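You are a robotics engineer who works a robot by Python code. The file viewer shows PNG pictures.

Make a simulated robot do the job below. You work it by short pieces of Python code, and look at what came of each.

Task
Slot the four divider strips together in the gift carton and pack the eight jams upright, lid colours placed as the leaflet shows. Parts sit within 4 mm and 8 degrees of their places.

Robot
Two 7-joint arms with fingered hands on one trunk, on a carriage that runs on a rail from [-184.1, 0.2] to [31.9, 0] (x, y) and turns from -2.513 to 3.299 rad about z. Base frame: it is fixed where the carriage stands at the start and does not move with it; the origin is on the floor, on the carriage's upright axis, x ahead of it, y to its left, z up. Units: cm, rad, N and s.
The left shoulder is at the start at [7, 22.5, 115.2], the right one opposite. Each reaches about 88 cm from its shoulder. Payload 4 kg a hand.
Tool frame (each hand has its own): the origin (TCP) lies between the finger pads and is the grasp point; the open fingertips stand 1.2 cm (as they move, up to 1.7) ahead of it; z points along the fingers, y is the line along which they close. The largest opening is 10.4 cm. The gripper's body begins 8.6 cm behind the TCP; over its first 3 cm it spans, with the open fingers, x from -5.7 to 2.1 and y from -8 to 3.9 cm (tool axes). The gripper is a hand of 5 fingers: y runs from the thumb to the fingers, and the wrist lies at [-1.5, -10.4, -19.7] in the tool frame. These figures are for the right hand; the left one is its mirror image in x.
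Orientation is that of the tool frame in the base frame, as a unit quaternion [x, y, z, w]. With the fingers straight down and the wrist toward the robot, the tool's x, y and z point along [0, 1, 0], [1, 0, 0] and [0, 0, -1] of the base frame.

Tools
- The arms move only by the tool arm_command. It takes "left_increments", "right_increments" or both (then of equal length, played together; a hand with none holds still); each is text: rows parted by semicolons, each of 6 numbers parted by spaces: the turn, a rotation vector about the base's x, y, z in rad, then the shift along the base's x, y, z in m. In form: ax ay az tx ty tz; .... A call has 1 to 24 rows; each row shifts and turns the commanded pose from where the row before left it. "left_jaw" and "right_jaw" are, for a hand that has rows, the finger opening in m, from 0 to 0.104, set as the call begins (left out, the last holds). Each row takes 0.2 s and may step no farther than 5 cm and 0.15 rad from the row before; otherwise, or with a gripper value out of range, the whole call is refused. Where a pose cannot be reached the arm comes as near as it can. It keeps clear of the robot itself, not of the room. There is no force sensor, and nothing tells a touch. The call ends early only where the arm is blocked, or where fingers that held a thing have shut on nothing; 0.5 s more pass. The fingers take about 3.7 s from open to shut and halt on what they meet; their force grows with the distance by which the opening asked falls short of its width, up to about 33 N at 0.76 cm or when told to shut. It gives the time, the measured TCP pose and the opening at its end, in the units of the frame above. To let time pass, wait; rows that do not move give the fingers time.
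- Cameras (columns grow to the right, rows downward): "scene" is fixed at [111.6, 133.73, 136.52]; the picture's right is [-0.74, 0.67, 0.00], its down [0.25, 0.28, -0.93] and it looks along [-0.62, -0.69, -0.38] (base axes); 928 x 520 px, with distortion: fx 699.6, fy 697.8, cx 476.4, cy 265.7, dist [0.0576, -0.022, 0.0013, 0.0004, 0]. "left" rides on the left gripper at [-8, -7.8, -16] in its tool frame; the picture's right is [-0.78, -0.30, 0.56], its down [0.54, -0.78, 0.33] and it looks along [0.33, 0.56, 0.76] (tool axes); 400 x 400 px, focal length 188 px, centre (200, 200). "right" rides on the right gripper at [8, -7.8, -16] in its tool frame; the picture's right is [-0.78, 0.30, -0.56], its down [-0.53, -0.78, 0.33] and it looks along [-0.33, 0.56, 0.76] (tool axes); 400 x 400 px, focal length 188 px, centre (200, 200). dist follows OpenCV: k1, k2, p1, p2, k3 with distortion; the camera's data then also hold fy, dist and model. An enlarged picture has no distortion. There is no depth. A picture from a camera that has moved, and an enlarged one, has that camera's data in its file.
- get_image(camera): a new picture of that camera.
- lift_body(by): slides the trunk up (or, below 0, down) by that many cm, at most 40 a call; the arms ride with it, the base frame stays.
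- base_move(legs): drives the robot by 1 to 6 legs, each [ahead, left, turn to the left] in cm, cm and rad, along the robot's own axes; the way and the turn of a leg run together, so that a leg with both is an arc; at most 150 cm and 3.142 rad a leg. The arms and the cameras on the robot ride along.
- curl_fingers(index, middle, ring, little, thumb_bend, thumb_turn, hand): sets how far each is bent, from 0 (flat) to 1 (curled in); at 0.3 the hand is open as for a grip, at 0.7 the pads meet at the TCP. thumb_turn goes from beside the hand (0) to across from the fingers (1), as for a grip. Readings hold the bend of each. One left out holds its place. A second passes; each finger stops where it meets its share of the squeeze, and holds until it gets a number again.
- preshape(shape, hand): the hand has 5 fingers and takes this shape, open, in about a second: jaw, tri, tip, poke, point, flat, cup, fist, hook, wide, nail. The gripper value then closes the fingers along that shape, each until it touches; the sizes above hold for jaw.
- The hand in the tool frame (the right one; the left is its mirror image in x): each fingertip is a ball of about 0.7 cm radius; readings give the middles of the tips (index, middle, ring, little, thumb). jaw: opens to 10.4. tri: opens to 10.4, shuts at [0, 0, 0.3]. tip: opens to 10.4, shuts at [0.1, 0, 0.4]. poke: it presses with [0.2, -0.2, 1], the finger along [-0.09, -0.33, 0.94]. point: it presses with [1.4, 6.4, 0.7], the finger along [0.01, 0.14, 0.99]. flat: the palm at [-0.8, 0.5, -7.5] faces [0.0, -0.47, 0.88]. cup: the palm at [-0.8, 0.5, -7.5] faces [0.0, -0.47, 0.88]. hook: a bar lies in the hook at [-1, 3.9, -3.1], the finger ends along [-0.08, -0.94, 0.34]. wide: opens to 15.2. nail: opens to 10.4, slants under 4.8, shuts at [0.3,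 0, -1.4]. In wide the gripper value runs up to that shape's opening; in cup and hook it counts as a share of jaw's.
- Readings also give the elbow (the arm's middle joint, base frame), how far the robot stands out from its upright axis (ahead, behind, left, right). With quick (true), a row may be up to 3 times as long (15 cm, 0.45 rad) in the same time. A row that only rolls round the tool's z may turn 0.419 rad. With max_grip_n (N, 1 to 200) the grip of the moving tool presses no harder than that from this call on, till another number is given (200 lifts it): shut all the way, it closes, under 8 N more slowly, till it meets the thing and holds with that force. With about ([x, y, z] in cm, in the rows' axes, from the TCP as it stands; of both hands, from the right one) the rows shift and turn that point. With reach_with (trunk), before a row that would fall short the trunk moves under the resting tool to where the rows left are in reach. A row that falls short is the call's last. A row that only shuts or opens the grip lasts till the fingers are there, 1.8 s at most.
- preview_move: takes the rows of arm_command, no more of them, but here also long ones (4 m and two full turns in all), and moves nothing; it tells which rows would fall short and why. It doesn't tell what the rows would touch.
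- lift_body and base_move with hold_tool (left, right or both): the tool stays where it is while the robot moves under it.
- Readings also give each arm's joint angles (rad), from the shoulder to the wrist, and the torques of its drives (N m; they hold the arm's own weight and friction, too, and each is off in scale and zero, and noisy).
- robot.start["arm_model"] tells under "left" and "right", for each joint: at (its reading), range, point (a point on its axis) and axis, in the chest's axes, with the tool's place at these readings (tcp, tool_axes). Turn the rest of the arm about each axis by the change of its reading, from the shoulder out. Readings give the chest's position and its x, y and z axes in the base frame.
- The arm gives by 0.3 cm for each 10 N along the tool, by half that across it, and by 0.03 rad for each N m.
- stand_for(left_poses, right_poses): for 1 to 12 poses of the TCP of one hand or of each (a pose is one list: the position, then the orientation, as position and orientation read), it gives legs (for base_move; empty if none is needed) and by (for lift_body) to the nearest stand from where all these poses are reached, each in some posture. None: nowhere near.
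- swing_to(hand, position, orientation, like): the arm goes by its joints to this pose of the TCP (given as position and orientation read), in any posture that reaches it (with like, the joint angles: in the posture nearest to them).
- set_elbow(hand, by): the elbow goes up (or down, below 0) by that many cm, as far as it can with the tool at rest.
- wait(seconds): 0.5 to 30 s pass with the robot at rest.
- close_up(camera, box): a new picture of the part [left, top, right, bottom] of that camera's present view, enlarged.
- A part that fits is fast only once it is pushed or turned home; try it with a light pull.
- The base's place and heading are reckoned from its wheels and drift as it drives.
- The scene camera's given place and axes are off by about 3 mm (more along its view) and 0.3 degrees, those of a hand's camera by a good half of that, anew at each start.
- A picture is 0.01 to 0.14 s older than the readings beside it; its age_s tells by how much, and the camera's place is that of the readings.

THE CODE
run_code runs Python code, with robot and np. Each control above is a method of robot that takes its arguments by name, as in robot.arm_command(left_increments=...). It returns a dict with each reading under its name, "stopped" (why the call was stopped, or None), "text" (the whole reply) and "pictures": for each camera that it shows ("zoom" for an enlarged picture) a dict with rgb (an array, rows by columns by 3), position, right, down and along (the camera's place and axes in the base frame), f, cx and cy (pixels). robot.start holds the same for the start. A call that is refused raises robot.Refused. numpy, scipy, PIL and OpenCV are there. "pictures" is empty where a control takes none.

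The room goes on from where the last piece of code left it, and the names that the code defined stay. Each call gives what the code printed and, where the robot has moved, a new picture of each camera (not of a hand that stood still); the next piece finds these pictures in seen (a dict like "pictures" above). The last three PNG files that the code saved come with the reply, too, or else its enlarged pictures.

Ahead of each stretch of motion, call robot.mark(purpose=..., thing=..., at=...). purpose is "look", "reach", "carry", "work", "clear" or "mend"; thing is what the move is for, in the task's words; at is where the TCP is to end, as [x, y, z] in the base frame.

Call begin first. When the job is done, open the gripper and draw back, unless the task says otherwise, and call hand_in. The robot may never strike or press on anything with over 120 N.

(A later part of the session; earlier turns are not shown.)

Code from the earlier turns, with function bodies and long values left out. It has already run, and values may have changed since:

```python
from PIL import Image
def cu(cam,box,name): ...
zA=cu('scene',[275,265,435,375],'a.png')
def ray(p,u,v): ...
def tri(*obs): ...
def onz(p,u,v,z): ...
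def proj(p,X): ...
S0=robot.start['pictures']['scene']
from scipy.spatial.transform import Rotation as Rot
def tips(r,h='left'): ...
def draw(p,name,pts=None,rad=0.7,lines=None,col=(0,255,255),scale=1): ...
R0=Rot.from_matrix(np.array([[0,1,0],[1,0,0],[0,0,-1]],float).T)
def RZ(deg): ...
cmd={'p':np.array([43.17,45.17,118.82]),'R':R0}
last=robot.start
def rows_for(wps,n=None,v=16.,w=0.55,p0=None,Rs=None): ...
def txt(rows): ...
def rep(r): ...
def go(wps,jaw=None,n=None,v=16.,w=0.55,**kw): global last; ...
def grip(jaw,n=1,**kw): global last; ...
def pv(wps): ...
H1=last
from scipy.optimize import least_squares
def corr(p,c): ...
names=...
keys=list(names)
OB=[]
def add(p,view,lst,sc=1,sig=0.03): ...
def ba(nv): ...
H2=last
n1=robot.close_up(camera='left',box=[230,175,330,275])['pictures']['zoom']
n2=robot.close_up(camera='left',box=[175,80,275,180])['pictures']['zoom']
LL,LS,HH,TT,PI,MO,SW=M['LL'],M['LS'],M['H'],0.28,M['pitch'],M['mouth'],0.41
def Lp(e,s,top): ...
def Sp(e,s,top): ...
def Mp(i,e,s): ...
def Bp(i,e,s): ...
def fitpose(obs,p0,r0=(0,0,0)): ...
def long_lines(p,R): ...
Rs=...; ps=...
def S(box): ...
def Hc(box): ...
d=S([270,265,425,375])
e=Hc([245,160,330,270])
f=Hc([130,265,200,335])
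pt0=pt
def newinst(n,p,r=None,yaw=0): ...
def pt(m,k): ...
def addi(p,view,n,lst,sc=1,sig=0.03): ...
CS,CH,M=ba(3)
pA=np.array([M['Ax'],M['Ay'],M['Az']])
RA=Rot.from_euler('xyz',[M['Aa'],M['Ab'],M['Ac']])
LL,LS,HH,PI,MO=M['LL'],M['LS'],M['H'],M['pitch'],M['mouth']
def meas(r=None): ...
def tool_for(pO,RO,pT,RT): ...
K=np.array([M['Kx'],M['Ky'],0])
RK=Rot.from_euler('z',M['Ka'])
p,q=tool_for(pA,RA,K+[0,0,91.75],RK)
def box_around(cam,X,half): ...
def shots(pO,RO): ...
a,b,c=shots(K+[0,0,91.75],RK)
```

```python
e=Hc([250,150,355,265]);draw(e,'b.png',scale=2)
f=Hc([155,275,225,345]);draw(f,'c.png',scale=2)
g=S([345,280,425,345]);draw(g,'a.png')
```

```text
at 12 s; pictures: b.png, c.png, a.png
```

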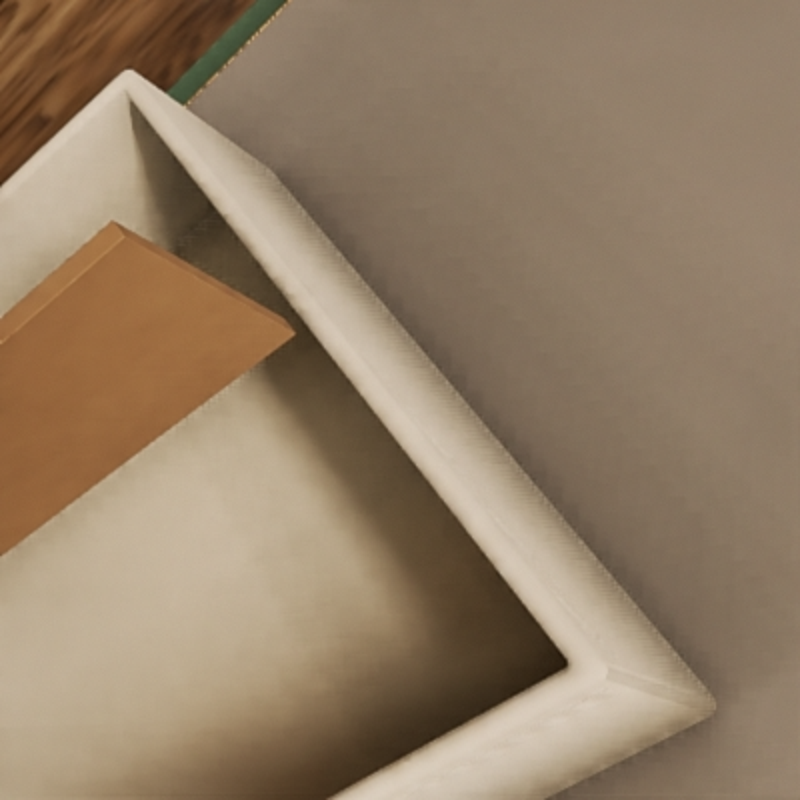

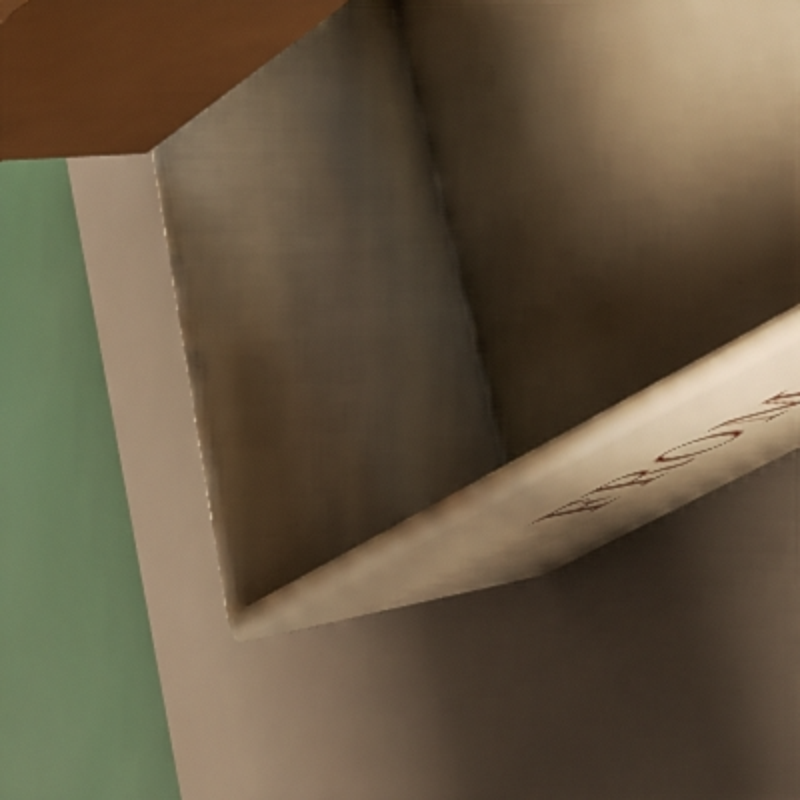

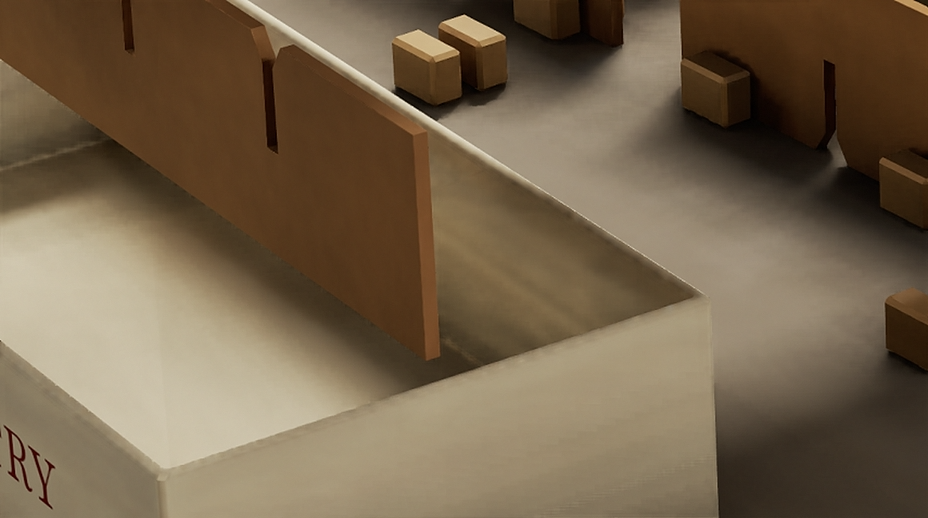

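```python
names.update(M)
newinst('B',K+[0,0,91.7],[0,0,M['Ka']])
addi(b,3,'B',[(('L',-1,1,1),(418,175)),(('L',-1,-1,1),(434,195)),(('L',-1,-1,0),(653,320)),(('M',-1,-1,1),(78,474)),(('M',-1,-1,-1),(88,494))],2)
addi(c,3,'B',[(('L',1,1,1),(160,418)),(('L',1,-1,1),(161,446)),(('L',1,-1,0),(497,428)),(('M',1,1,1),(368,239)),(('M',1,1,-1),(372,267))],2)
addi(a,'S','B',[(('L',-1,1,0),(290,188))],1,0.04)
addi(g,'S','B',[(('L',1,1,1),(413,136)),(('L',1,-1,1),(427,132)),(('L',1,1,0),(426,360)),(('L',1,-1,0),(440,356)),(('M',1,-1,1),(250,29)),(('M',1,-1,-1),(263,26)),(('M',1,1,1),(280,48)),(('M',1,1,-1),(293,45))])
addi(g,'S','K',[(('C',-1,1,1),(711,295)),(('C',1,1,1),(163,479))],1,0.05)
addi(e,3,'K',[(('C',1,-1,1),(129,66)),(('I',1,-1,1),(130,90)),(('I',-1,-1,1),(569,663)),(('C',-1,-1,1),(607,677)),(('C',-1,-1,0),(720,708))],2,0.05)
addi(f,3,'K',[(('C',-1,1,1),(231,641)),(('C',-1,1,0),(546,574))],2,0.05)
add(n1,4,[(('s1',1,1,1),(288,579)),(('s1',1,-1,1),(303,606)),(('s1',1,-1,0),(407,653)),(('s2',-1,1,1),(67,687)),(('s2',-1,-1,1),(77,716)),(('s2',-1,-1,0),(216,741))],2)
add(n2,4,[(('C',1,-1,1),(273,68)),(('I',1,-1,1),(270,88)),(('I',-1,-1,1),(536,476)),(('C',-1,-1,1),(562,475)),(('C',-1,-1,0),(684,664))],2,0.05)
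CS,CH,M=ba(5)
def inst(n): return np.array([M[n+k] for k in 'xyz']),Rot.from_euler('xyz',[M[n+k] for k in 'abc'])
pB,RB=inst('B');K=np.array([M['Kx'],M['Ky'],0]);RK=Rot.from_euler('z',M['Ka'])
print(RK.inv().apply(pB-K),(RK.inv()*RB).as_euler('xyz',degrees=True))
LL,LS,HH,PI,MO=M['LL'],M['LS'],M['H'],M['pitch'],M['mouth']
# carton floor height from inner bottom corner in first picture
X=pt0(M,('I',-1,-1,0))
for dz in (0,0.2,0.3,0.4): print(dz,proj(corr(zA,CS),X+[0,0,dz]))
```

```text
rms 0.5679228766655975 max 2.6723260952847157
scene [-0.09  0.18 -0.02] [ 0.25 -0.13 -0.42] hand [-0.11 -0.07 -0.02] [ 0.   -0.08  0.02]
{'z0': (86.345, 0.08), 'H': (4.38, 0.02), 't': (0.273, 0.01), 'LL': (21.395, 0.07), 'LS': (10.42, 0.04), 'pitch': (5.489, 0.02), 'mouth': (1.108, 0.02), 'lx': (48.918, 0.07), 'ly': (49.378, 0.06), 'sx': (44.913, 0.07), 's1': (36.409, 0.07), 's2': (49.379, 0.06), 's3': (62.341, 0.09), 'cx': (60.605, 0.08), 'cy': (49.363, 0.07), 'cw': (11.15, 0.04), 'cl': (22.191, 0.08), 'ch': (4.934, 0.03), 'wall': (0.277, 0.02), 'cyaw': (-0.002, 0.0), 'Ax': (60.268, 0.08), 'Ay': (48.46, 0.07), 'Az': (91.691, 0.07), 'Aa': (-0.233, 0.0), 'Ab': (0.079, 0.01), 'Ac': (0.024, 0.0), 'Kx': (61.724, 0.08), 'Ky': (49.411, 0.07), 'Ka': (-0.073, 0.0), 'Bx': (61.692, 0.08), 'By': (49.402, 0.07), 'Bz': (91.632, 0.07), 'Ba': (0.0, 0.0), 'Bb': (0.002, 0.0), 'Bc': (-0.076, 0.0)}
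[-0.03 -0.01 91.63] [ 0.02  0.12 -0.17]
0 [[414.54 149.76]]
0.2 [[414.16 144.76]]
0.3 [[413.97 142.26]]
0.4 [[413.77 139.75]]
at 12 s; pictures: none, as the robot has not moved
```

```python
pm0,Rm0=meas()
r=go([(cmd['p']+[0.03,0,-5.0],None)],n=9)
pe=pB+meas()[0]-pm0;print(pe)
a=S([285,260,425,355]);draw(a,'a.png',lines=long_lines(pe,RB)[1:])
b=Hc([210,140,330,260]);draw(b,'b.png',scale=2,lines=long_lines(pe,RB)[:1])
g=S([345,285,425,345]);draw(g,'c.png')
```

```text
t 14.1 stopped None pos [61.27, 46.53, 90.94] err [-0.14 -0.06 -0.01] roterr deg [ 0.05  0.16 -0.16] w 0.0
  tips [[-0.88, 0.76, 0.36], [0.92, 0.75, 0.37], [2.41, -0.4, -6.48], [3.68, -0.58, -6.91], [-0.03, -0.57, 0.3]] q [0.595, 1.002, -0.354, 1.635, 0.803, -1.201, 0.075] elbow [18.97, 50.51, 100.58] chest z 115.18 tau [16.37, 15.46, 7.14, 4.33, -0.7, 0.64, -0.09]
[61.61 49.42 86.77]
at 14 s; pictures: scene, left, a.png, b.png, c.png
```

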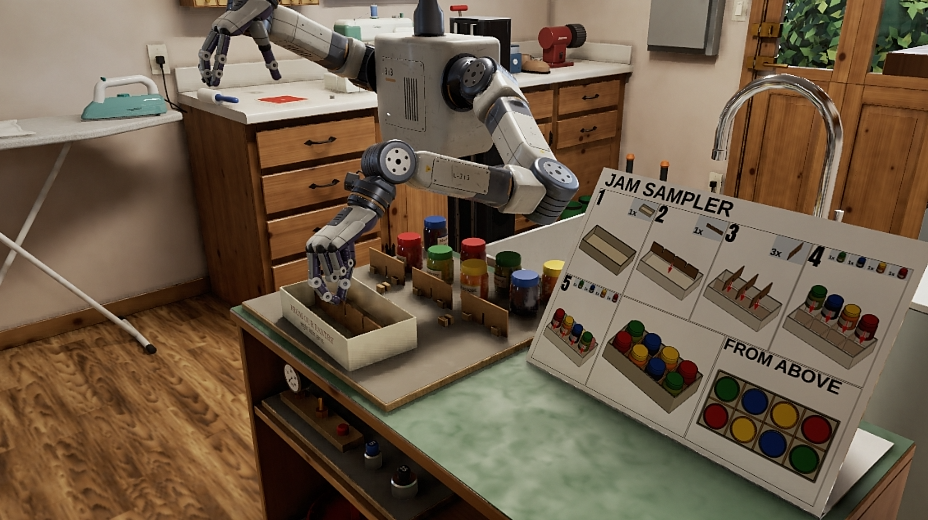

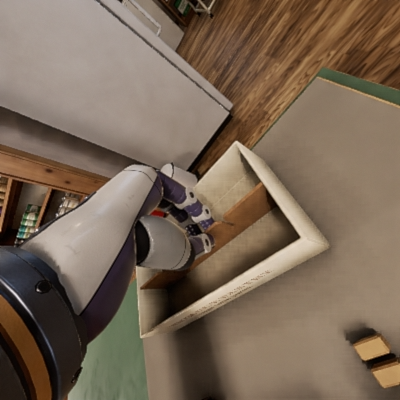

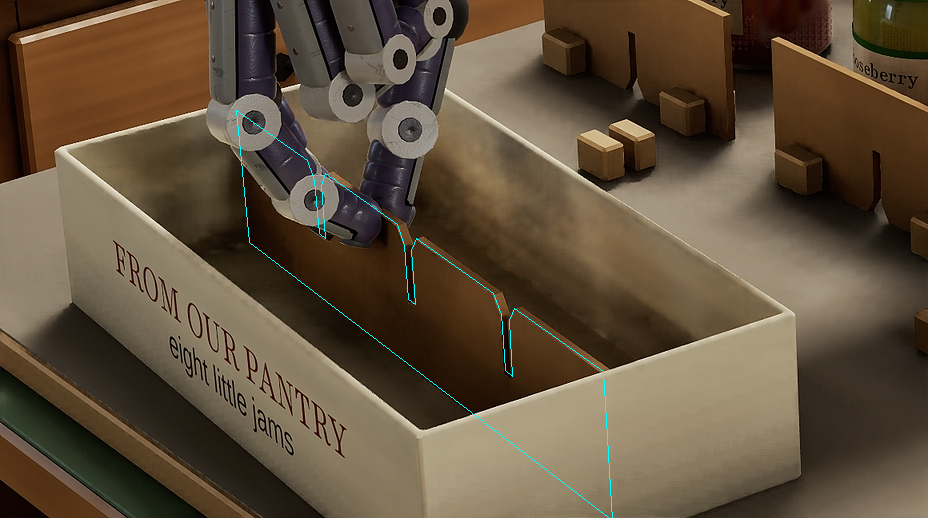

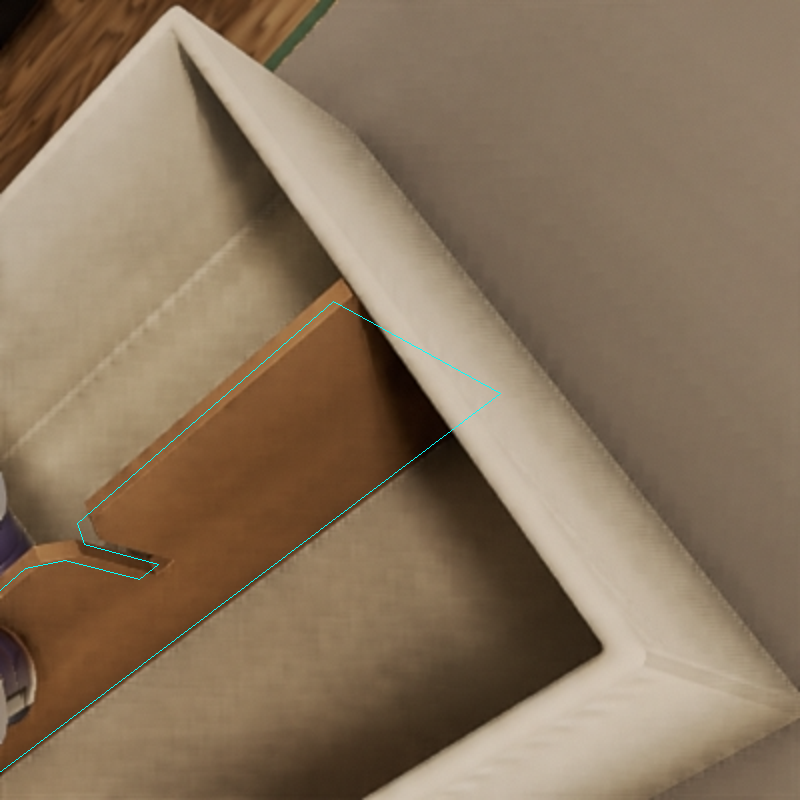

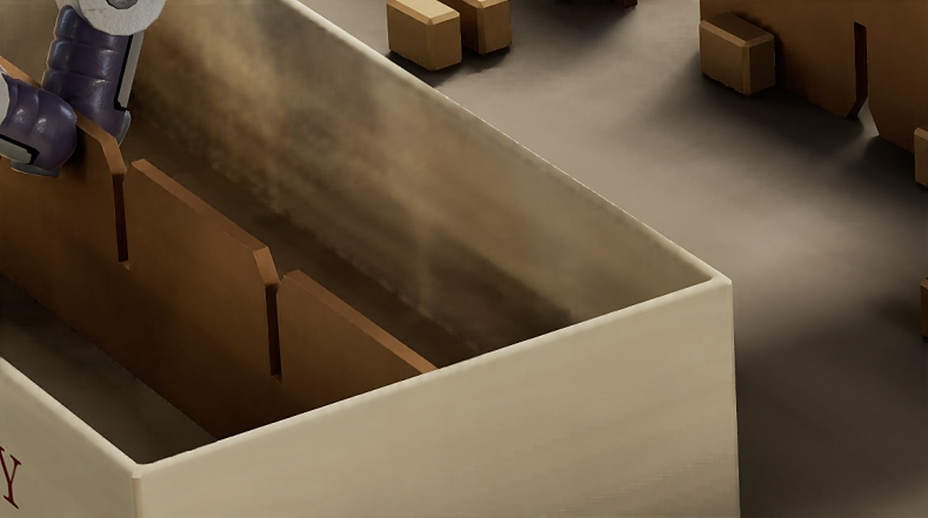

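```python
import inspect
def ba(nv,quiet=False):
    def res(x):
        cs,ch=x[:6],x[6:12];cv=x[12:12+6*nv].reshape(nv,6);m=dict(zip(keys,x[12+6*nv:]))
        r=[cs[:3]/0.005,cs[3:]/[0.3,0.3,0.5],ch[:3]/0.003,ch[3:]/0.18,(cv[:,:3]/0.002).ravel(),(cv[:,3:]/0.06).ravel()]
        cache={}
        for p,view,k,u,v,sig in OB:
            if id(p) not in cache: cache[id(p)]=corr(p,cs if view=='S' else ch+cv[view])
            q=cache[id(p)];X=pt(m,k)
            r.append((proj(q,X)[0]-[u,v])*((X-q['position'])@q['along'])/q['f']/sig)
        return np.concatenate(r)
    s=least_squares(res,np.r_[CS,CH,np.zeros(6*nv),list(names.values())],loss='soft_l1',max_nfev=12)
    print('rms',np.sqrt(np.mean(s.fun**2)),'max',np.abs(s.fun).max())
    print('scene',np.degrees(s.x[:3]),s.x[3:6],'hand',np.degrees(s.x[6:9]),s.x[9:12])
    cv=s.x[12:12+6*nv].reshape(nv,6);print(np.c_[np.degrees(cv[:,:3]),cv[:,3:]])
    print({k:round(a,3) for k,a in zip(keys,s.x[12+6*nv:].tolist())})
    return s.x[:6],s.x[6:12],dict(zip(keys,s.x[12+6*nv:]))
c=Hc([115,255,205,345]);draw(c,'c.png',scale=2);draw(b,'b.png',scale=2)
b2=Hc([205,170,295,260]);draw(b2,'a.png',scale=2)
```

```text
at 14 s; pictures: c.png, b.png, a.png
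```

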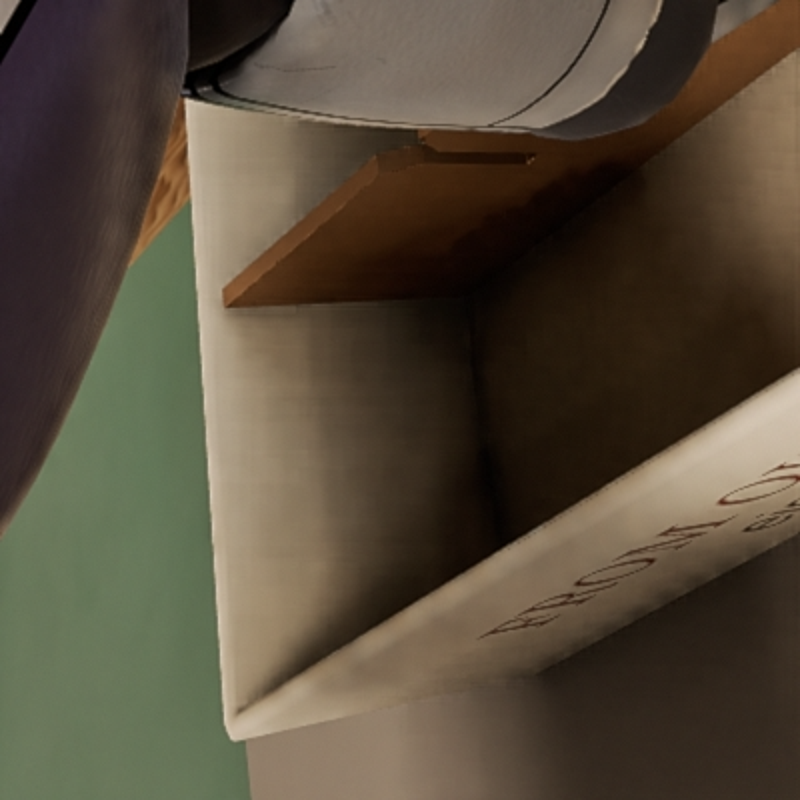

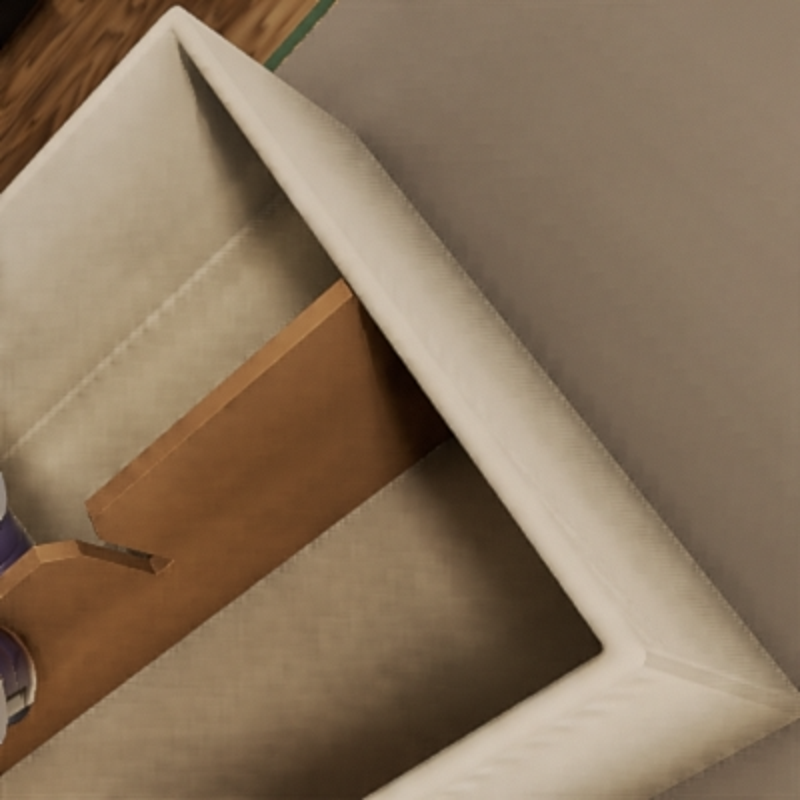

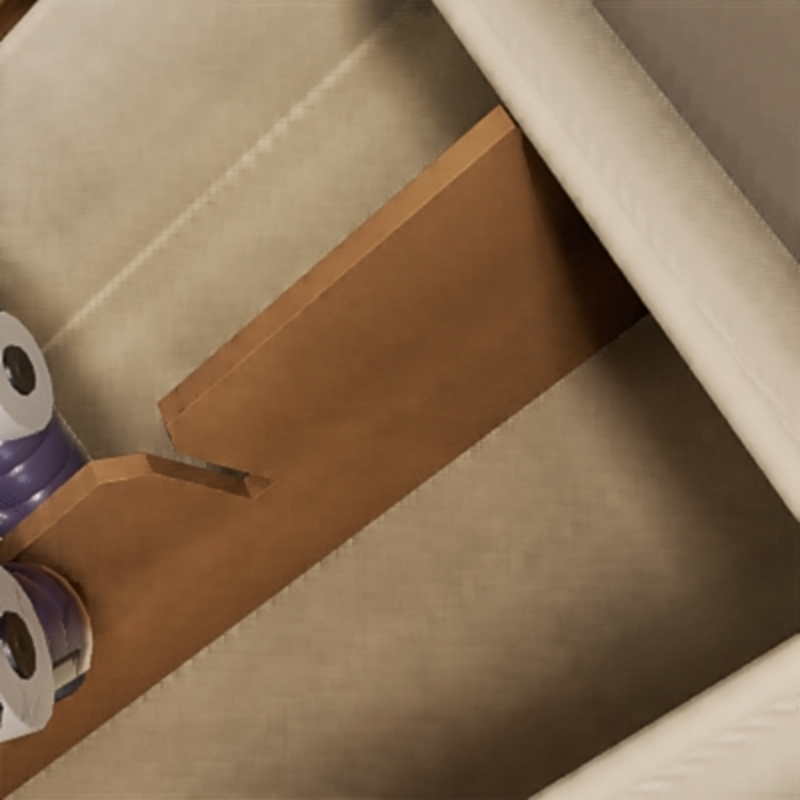

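```python
names.update(M)
newinst('D',pe,[0,0,M['Ka']])
addi(b2,5,'D',[(('L',-1,1,1),(498,104)),(('L',-1,-1,1),(513,124)),(('L',-1,-1,0),(732,250)),(('M',-1,-1,1),(158,403)),(('M',-1,-1,-1),(168,423)),(('M',-1,1,1),(90,461)),(('M',-1,1,-1),(99,483))],2)
addi(c,5,'D',[(('L',1,1,1),(223,289)),(('L',1,-1,1),(224,307)),(('L',1,-1,0),(467,294)),(('M',1,1,1),(375,154)),(('M',1,1,-1),(378,174))],2)
addi(g,'S','D',[(('M',0,1,1),(131,162)),(('M',0,1,-1),(144,159)),(('M',1,-1,1),(254,252)),(('M',1,-1,-1),(268,248)),(('M',1,1,1),(284,274)),(('M',1,1,-1),(298,270))])
addi(g,'S','K',[(('C',-1,1,1),(732,280)),(('C',1,1,1),(139,474))],1,0.05)
addi(b,5,'K',[(('C',1,-1,1),(177,2)),(('I',1,-1,1),(173,27)),(('I',-1,-1,1),(604,650)),(('C',-1,-1,1),(648,657))],2,0.05)
addi(c,5,'K',[(('C',-1,1,1),(228,743)),(('C',-1,1,0),(540,675))],2,0.05)
CS,CH,M=ba(6)
pD,RD=inst('D');K=np.array([M['Kx'],M['Ky'],0]);RK=Rot.from_euler('z',M['Ka'])
print(RK.inv().apply(pD-K),(RK.inv()*RD).as_euler('xyz',degrees=True),pD[2]-M['z0'])
LL,LS,HH,PI,MO=M['LL'],M['LS'],M['H'],M['pitch'],M['mouth']
X=pt0(M,('I',-1,-1,0))
for dz in (0,0.2,0.3,0.4): print(dz,proj(corr(zA,CS),X+[0,0,dz]))
im=Image.fromarray(zA['rgb']).crop((353,101,473,181)).resize((960,640),Image.BICUBIC);im.save('a.png')
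```

```text
rms 0.6892824698957476 max 3.789954183369037
scene [-0.1   0.18 -0.  ] [ 0.26 -0.13 -0.42] hand [-0.14 -0.09 -0.04] [-0.   -0.08  0.02]
[[-0.04 -0.04 -0.05 -0.    0.    0.  ]
 [ 0.16  0.13 -0.    0.   -0.01 -0.01]
 [-0.08  0.04  0.04  0.    0.    0.  ]
 [-0.13  0.01  0.03  0.    0.   -0.  ]
 [ 0.29 -0.02 -0.05 -0.   -0.    0.  ]
 [-0.07 -0.43  0.01 -0.01  0.01  0.01]]
{'z0': 86.347, 'H': 4.374, 't': 0.272, 'LL': 21.397, 'LS': 10.418, 'pitch': 5.494, 'mouth': 1.108, 'lx': 48.916, 'ly': 49.379, 'sx': 44.911, 's1': 36.415, 's2': 49.38, 's3': 62.338, 'cx': 60.605, 'cy': 49.365, 'cw': 11.153, 'cl': 22.194, 'ch': 4.935, 'wall': 0.274, 'cyaw': -0.002, 'Ax': 60.268, 'Ay': 48.46, 'Az': 91.694, 'Aa': -0.232, 'Ab': 0.08, 'Ac': 0.025, 'Kx': 61.719, 'Ky': 49.407, 'Ka': -0.072, 'Bx': 61.693, 'By': 49.401, 'Bz': 91.634, 'Ba': 0.001, 'Bb': 0.003, 'Bc': -0.075, 'Dx': 61.618, 'Dy': 49.419, 'Dz': 86.761, 'Da': 0.007, 'Db': 0.007, 'Dc': -0.073}
[-0.1   0.   86.76] [ 0.43  0.43 -0.03] 0.41438468415563534
0 [[414.6  149.77]]
0.2 [[414.22 144.77]]
0.3 [[414.02 142.27]]
0.4 [[413.83 139.77]]
at 14 s; pictures: a.png
```

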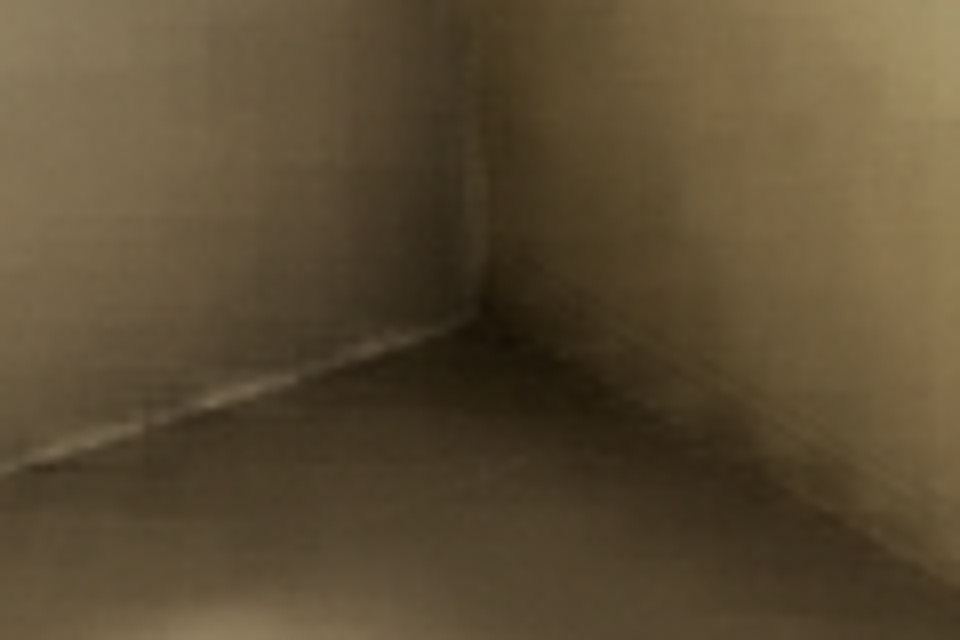

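```python
r=go([(cmd['p']+[0.07,0,-0.18],None)],n=2)
b1=Hc([205,170,295,260]);draw(b1,'b.png',scale=2)
robot.mark(purpose='clear',thing='long divider strip',at=(cmd['p']+[0,0,6]).tolist())
r=grip(1.6)
b2=Hc([205,170,295,260]);draw(b2,'a.png',scale=2)
g=S([345,285,425,345]);draw(g,'c.png')
```

```text
t 14.7 stopped None pos [61.35, 46.5, 90.85] err [-0.13 -0.09  0.08] roterr deg [ 0.29  0.07 -0.16] w 0.03
  tips [[-0.85, 0.69, 0.27], [0.92, 0.75, 0.37], [2.41, -0.4, -6.48], [3.68, -0.58, -6.91], [-0.01, -0.51, 0.22]] q [0.597, 0.998, -0.356, 1.632, 0.799, -1.199, 0.073] elbow [19.11, 50.71, 100.58] chest z 115.18 tau [15.83, 14.3, 5.85, 3.72, -0.48, 0.42, -0.1]
t 16.1 stopped None pos [61.46, 46.45, 90.77] err [-0.02 -0.14 -0.  ] roterr deg [ 0.05  0.16 -0.16] w 1.66
  tips [[-0.74, 1.48, 0.41], [0.96, 1.55, 0.38], [2.51, -0.86, -5.62], [3.68, -0.74, -6.39], [0.04, -1.67, 0.3]] q [0.595, 0.997, -0.356, 1.63, 0.798, -1.197, 0.073] elbow [18.83, 50.81, 100.23] chest z 115.18 tau [17.49, 16.64, 7.23, 4.85, -0.59, 0.62, -0.09]
at 16 s; pictures: scene, left, b.png, a.png, c.png
```

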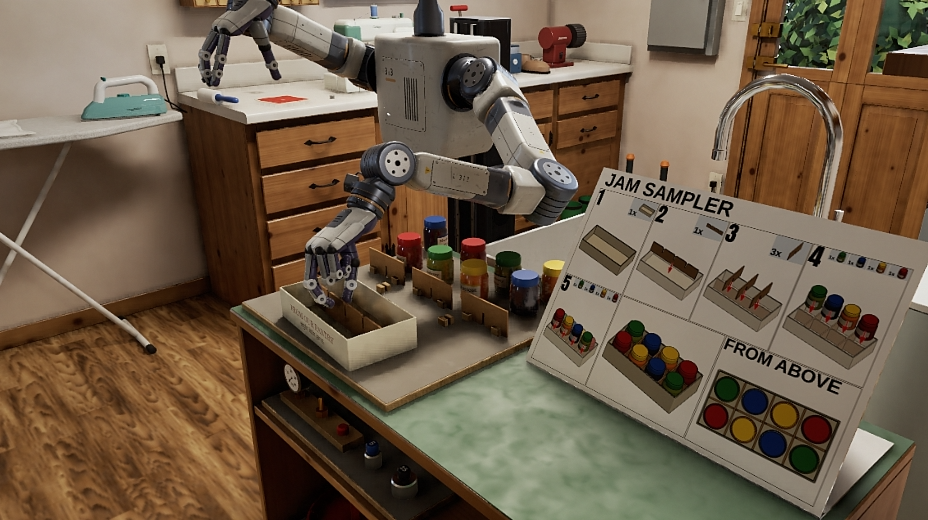

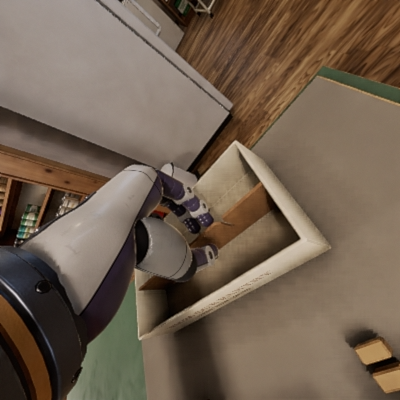

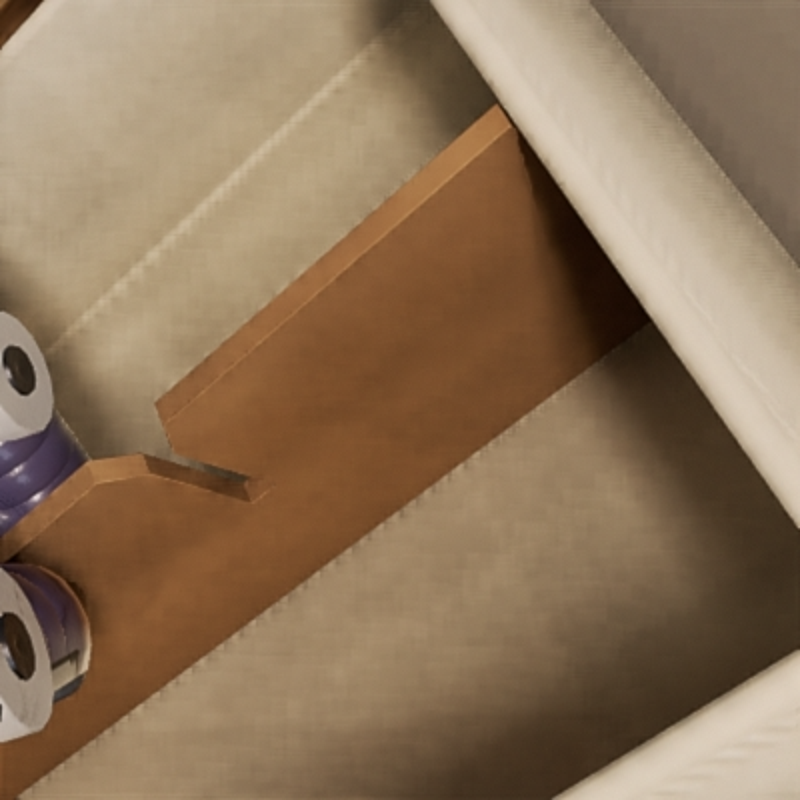

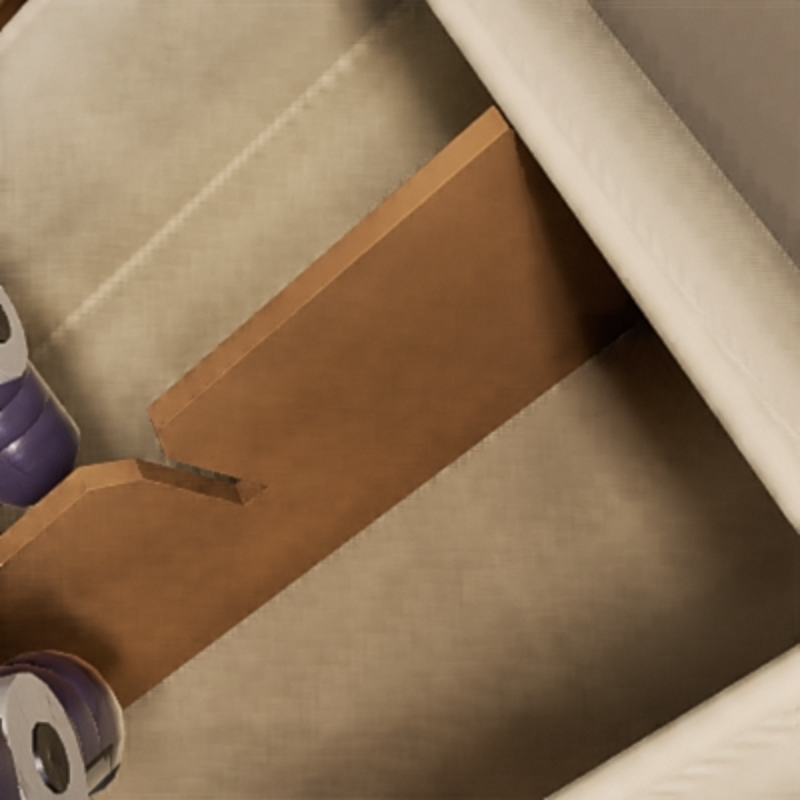

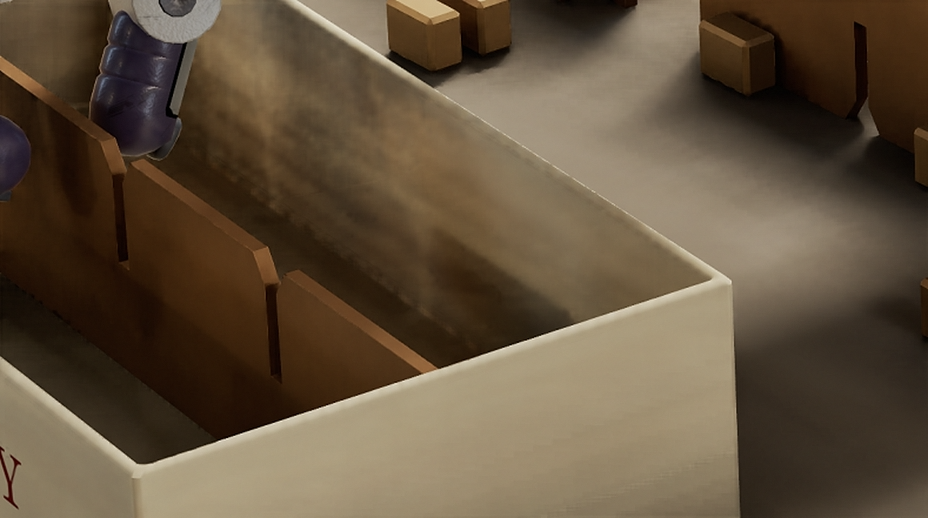

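```python
RT=Rot.from_euler('y',-3,degrees=True)*R0
robot.mark(purpose='reach',thing='first cross divider strip',at=[44.8,49.38,90.05])
p0=cmd['p'].copy()
r=go([(p0+[0,0,3.5],None),((58.5,47,96.5),None),((46.5,49.38,96),RT),((44.8,49.38,94),RT),((44.8,49.38,90.05),RT)],v=11)
a=S([385,235,485,315]);draw(a,'a.png',tips(last));H3=last
b=Hc([165,205,265,305]);draw(b,'b.png',tips(last),scale=2)
```

```text
t 19.4 stopped None pos [44.82, 49.29, 89.94] err [ 0.02 -0.09 -0.11] roterr deg [ 0.09  0.   -0.24] w 1.66
  tips [[-0.74, 1.48, 0.41], [0.96, 1.55, 0.38], [2.52, -0.69, -5.51], [3.72, -0.82, -6.09], [0.04, -1.67, 0.3]] q [-0.325, 1.007, 0.574, 2.0, 1.077, -1.246, 0.087] elbow [3.03, 51.64, 98.2] chest z 115.21 tau [6.75, 19.34, 6.99, 4.69, -0.34, 0.71, -0.09]
at 19 s; pictures: scene, left, a.png, b.png
```

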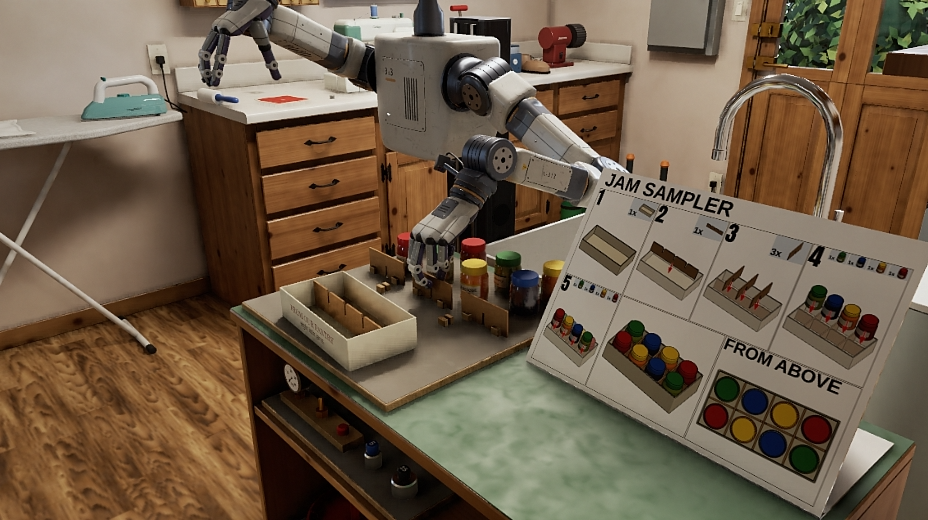

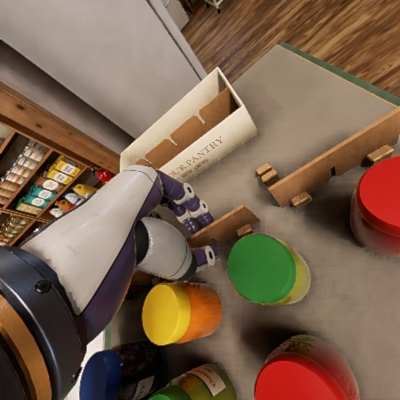

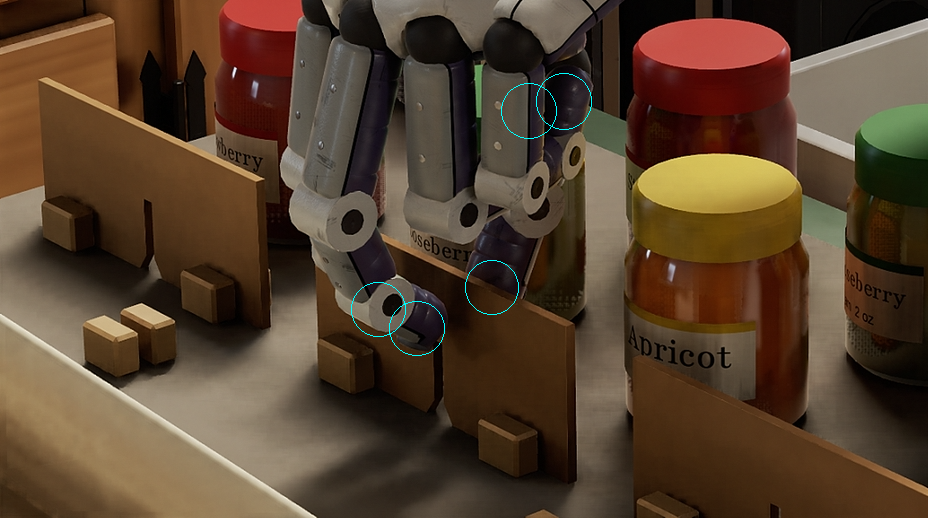

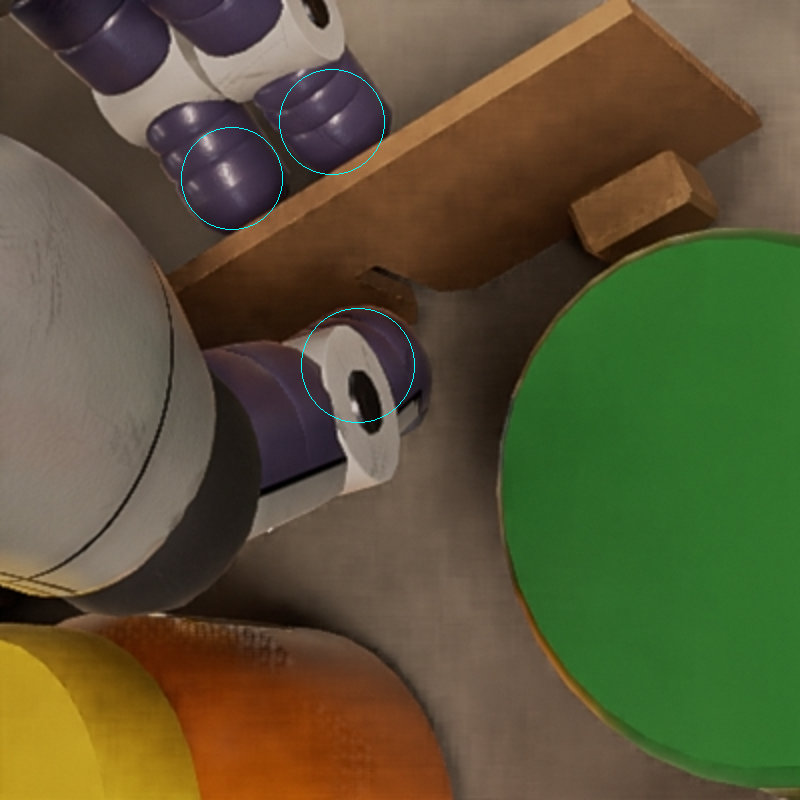

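```python
AM=robot.start['arm_model']['left']
Aq=np.array(AM['at']);Ap=np.array(AM['point']);Aa=np.array(AM['axis']);Ar=np.array(AM['range'])
def fk(q,cz=115.2):
    R=np.eye(3);t=np.array([0,0,cz]);P=[];A=[]
    for i in range(7):
        P.append(R@Ap[i]+t);A.append(R@Aa[i])
        Ri=Rot.from_rotvec(Aa[i]/np.linalg.norm(Aa[i])*(q[i]-Aq[i])).as_matrix()
        t=t+R@(Ap[i]-Ri@Ap[i]);R=R@Ri
    return R@AM['tcp']+t,Rot.from_matrix(R@np.array(AM['tool_axes']).T),np.array(P),np.array(A)
def track(q,p,Rt,cz=115.2,n=25):
    q=np.array(q,float);p0,Q0,_,_=fk(q,cz)
    for a_ in list(np.linspace(0,1,n)[1:])+[1,1]:
        pt_=p0+a_*(np.array(p)-p0);Qt=Rot.from_rotvec(a_*(Rt*Q0.inv()).as_rotvec())*Q0
        pc,Qc,P,A=fk(q,cz);J=np.r_[np.cross(A,pc-P).T/100,A.T]
        e_=np.r_[(pt_-pc)/100,(Qt*Qc.inv()).as_rotvec()]
        q=q+J.T@np.linalg.solve(J@J.T+1e-6*np.eye(6),e_)
    return q
print(fk(last['left_joint angles'])[0],fk(last['left_joint angles'])[2][3])
q=track(Aq,(49.1,46.3,97.5),R0);print(q,fk(q)[2][3],H1['left_joint angles'],H1['left_elbow'])
q=track(H2['left_joint angles'],(60.55,46.7,96.5),R0);print(q,fk(q)[2][3],'obs 21.25 50.96 102.2')
for cz in (115.2,123.2,127.2,131):
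    q=last['left_joint angles'];print(cz)
    for p,Rr in [((61.6,49.4,97),RZ(86)),((61.6,49.4,90.4),RZ(86)),((61.2,43.9,90.4),RZ(86)),((62,54.9,90.4),RZ(86)),((44.8,62.3,90),RT),((44.8,36.4,90),RT),((65,57.4,92.8),RZ(41)),((30,63,92.5),RZ(41)),((30,31,92.5),RZ(-49))]:
        q=track(q,p,Rr,cz);print('  ',p,q,fk(q,cz)[2][3])
```

```text
[44.7  49.23 89.98] [ 3.08 51.82 98.32]
[ 0.1   1.23  0.23  1.94  1.17 -1.37  0.28] [ 10.01  54.73 104.61] [0.101, 1.222, 0.232, 1.944, 1.164, -1.379, 0.278] [10.2, 54.6, 104.07]
[ 0.73  0.96 -0.25  1.54  0.96 -1.43  0.11] [ 21.59  50.16 101.7 ] obs 21.25 50.96 102.2
115.2
   (61.6, 49.4, 97) [ 1.02  0.68 -0.46  1.3   0.15 -2.04  1.34] [ 30.94  43.09 102.45]
   (61.6, 49.4, 90.4) [ 0.89  0.67 -0.45  1.29  0.14 -1.93  1.41] [29.36 42.83 99.48]
   (61.2, 43.9, 90.4) [ 0.88  0.6  -0.48  1.38  0.12 -2.04  1.48] [30.09 40.98 98.31]
   (62, 54.9, 90.4) [ 0.93  0.71 -0.44  1.16  0.16 -1.81  1.34] [ 29.07  44.14 100.9 ]
   (44.8, 62.3, 90) [-0.39  1.14  0.67  1.58  1.35 -1.13 -0.28] [  3.53  53.96 102.62]
   (44.8, 36.4, 90) [-0.22  1.22  0.18  2.28  0.87 -1.19  0.66] [  6.49  54.56 103.72]
   (65, 57.4, 92.8) [ 0.9   0.87 -0.4   1.17  0.53 -1.39  0.61] [ 25.85  47.95 102.68]
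   (30, 63, 92.5) [-0.6   0.8   1.13  2.05  0.85 -1.53  0.37] [-5.05 48.06 96.18]
   (30, 31, 92.5) [-0.58  0.92  0.79  2.5   1.55 -1.44 -0.37] [-2.56 50.43 98.22]
123.2
   (61.6, 49.4, 97) [ 0.85  0.62 -0.38  1.28  0.07 -1.91  1.38] [ 29.26  41.74 106.04]
   (61.6, 49.4, 90.4) [ 0.76  0.6  -0.39  1.22  0.05 -1.79  1.44] [ 28.    40.96 103.76]
   (61.2, 43.9, 90.4) [ 0.74  0.53 -0.42  1.31  0.02 -1.89  1.51] [ 28.33  39.1  102.47]
   (62, 54.9, 90.4) [ 0.8   0.64 -0.37  1.08  0.08 -1.67  1.37] [ 28.15  42.33 105.33]
   (44.8, 62.3, 90) [-0.51  1.19  0.49  1.5   1.46 -0.82 -0.33] [  2.82  54.47 112.23]
   (44.8, 36.4, 90) [-0.26  1.11  0.03  2.2   0.67 -1.05  0.64] [  5.04  52.92 108.01]
   (65, 57.4, 92.8) [ 0.76  0.8  -0.32  1.11  0.45 -1.25  0.61] [ 25.    46.41 106.95]
   (30, 63, 92.5) [-0.77  0.76  0.98  2.    0.79 -1.23  0.45] [ -8.5   47.09 105.46]
   (30, 31, 92.5) [-0.88  0.99  0.65  2.43  1.39 -1.06 -0.49] [ -5.5   51.67 110.83]
127.2
   (61.6, 49.4, 97) [ 0.78  0.59 -0.34  1.25  0.02 -1.84  1.39] [ 28.52  40.77 108.15]
   (61.6, 49.4, 90.4) [ 0.71  0.55 -0.36  1.15  0.   -1.7   1.46] [ 27.55  39.75 106.23]
   (61.2, 43.9, 90.4) [ 0.69  0.49 -0.39  1.25 -0.03 -1.8   1.52] [ 27.63  37.89 104.89]
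   (62, 54.9, 90.4) [ 0.76  0.6  -0.34  1.01  0.03 -1.58  1.39] [ 27.97  41.15 107.9 ]
   (44.8, 62.3, 90) [-0.51  1.25  0.32  1.44  1.55 -0.66 -0.37] [  3.65  54.94 117.38]
   (44.8, 36.4, 90) [-0.26  1.04 -0.05  2.13  0.58 -0.98  0.61] [  4.45  51.78 109.99]
   (65, 57.4, 92.8) [ 0.71  0.76 -0.29  1.06  0.41 -1.17  0.61] [ 24.85  45.39 109.39]
   (30, 63, 92.5) [-0.82  0.77  0.88  1.95  0.75 -1.08  0.51] [ -9.27  47.27 110.41]
   (30, 31, 92.5) [-1.01  1.11  0.56  2.37  1.33 -0.82 -0.49] [ -4.14  53.42 118.26]
131
   (61.6, 49.4, 97) [ 0.73  0.55 -0.31  1.2  -0.03 -1.76  1.41] [ 27.95  39.69 110.37]
   (61.6, 49.4, 90.4) [ 0.68  0.51 -0.33  1.07 -0.05 -1.61  1.47] [ 27.34  38.47 108.84]
   (61.2, 43.9, 90.4) [ 0.65  0.45 -0.36  1.18 -0.08 -1.71  1.53] [ 27.16  36.6  107.45]
   (62, 54.9, 90.4) [ 0.74  0.55 -0.31  0.92 -0.02 -1.49  1.4 ] [ 28.06  39.88 110.65]
   (44.8, 62.3, 90) [-0.41  1.27  0.09  1.37  1.65 -0.53 -0.44] [  4.93  55.04 121.15]
   (44.8, 36.4, 90) [-0.26  0.97 -0.1   2.06  0.51 -0.91  0.59] [  3.99  50.52 111.87]
   (65, 57.4, 92.8) [ 0.68  0.71 -0.27  0.98  0.37 -1.08  0.6 ] [ 24.95  44.28 111.93]
   (30, 63, 92.5) [-0.86  0.79  0.78  1.89  0.71 -0.95  0.58] [ -9.34  47.69 114.92]
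   (30, 31, 92.5) [-1.15  1.28  0.48  2.29  1.27 -0.55 -0.42] [ -0.27  55.37 125.81]
at 19 s; pictures: none, as the robot has not moved
```

```python
r=grip(0,max_grip_n=12)
robot.mark(purpose='carry',thing='first cross divider strip',at=[61.6,49.3,90.4])
r=robot.lift_body(by=12);last=r;cmd['p']=cmd['p']+[0,0,12];rep(r)
pe=np.array([44.91,49.38,86.35+12])
def short_lines(p,R):
    out=[]
    for s in(-1,1):
        x=s*TT/2
        L=[Sp(-1,s,0),Sp(-1,s,1),Sp(1,s,1),Sp(1,s,0),[x,MO/2,0],[x,SW/2,0.5],[x,SW/2,HH/2],[x,-SW/2,HH/2],[x,-SW/2,0.5],[x,-MO/2,0],Sp(-1,s,0)]
        out.append(R.apply(L)+p)
    return out
a=S(box_around(corr(S0,CS),pe+[0,0,2.5],(45,28)));draw(a,'a.png')
b=Hc([185,185,275,275]);draw(b,'b.png',scale=2)
```

```text
t 21.2 stopped None pos [44.82, 49.28, 89.96] err [ 0.02 -0.1  -0.09] roterr deg [ 0.09  0.   -0.24] w 0.0
  tips [[-0.86, 0.68, 0.43], [0.87, 0.74, 0.42], [2.43, -0.63, -6.1], [3.67, -0.76, -6.68], [-0.04, -0.55, 0.28]] q [-0.325, 1.007, 0.574, 2.0, 1.077, -1.248, 0.087] elbow [3.03, 51.64, 98.2] chest z 115.21 tau [6.99, 19.65, 6.92, 4.29, -0.28, 0.59, -0.09]
t 23.2 stopped None pos [44.73, 49.25, 101.98] err [-0.07 -0.13 -0.07] roterr deg [ 0.09  0.   -0.24] w 0.0
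  tips [[-0.86, 0.68, 0.43], [0.87, 0.74, 0.42], [2.44, -0.31, -6.64], [3.69, -0.46, -7.06], [-0.04, -0.55, 0.28]] q [-0.332, 1.014, 0.574, 1.997, 1.08, -1.237, 0.091] elbow [3.2, 51.88, 110.62] chest z 127.2 tau [7.92, 20.71, 7.11, 4.69, -0.12, 0.58, -0.09]
at 23 s; pictures: scene, right, left, a.png, b.png
```

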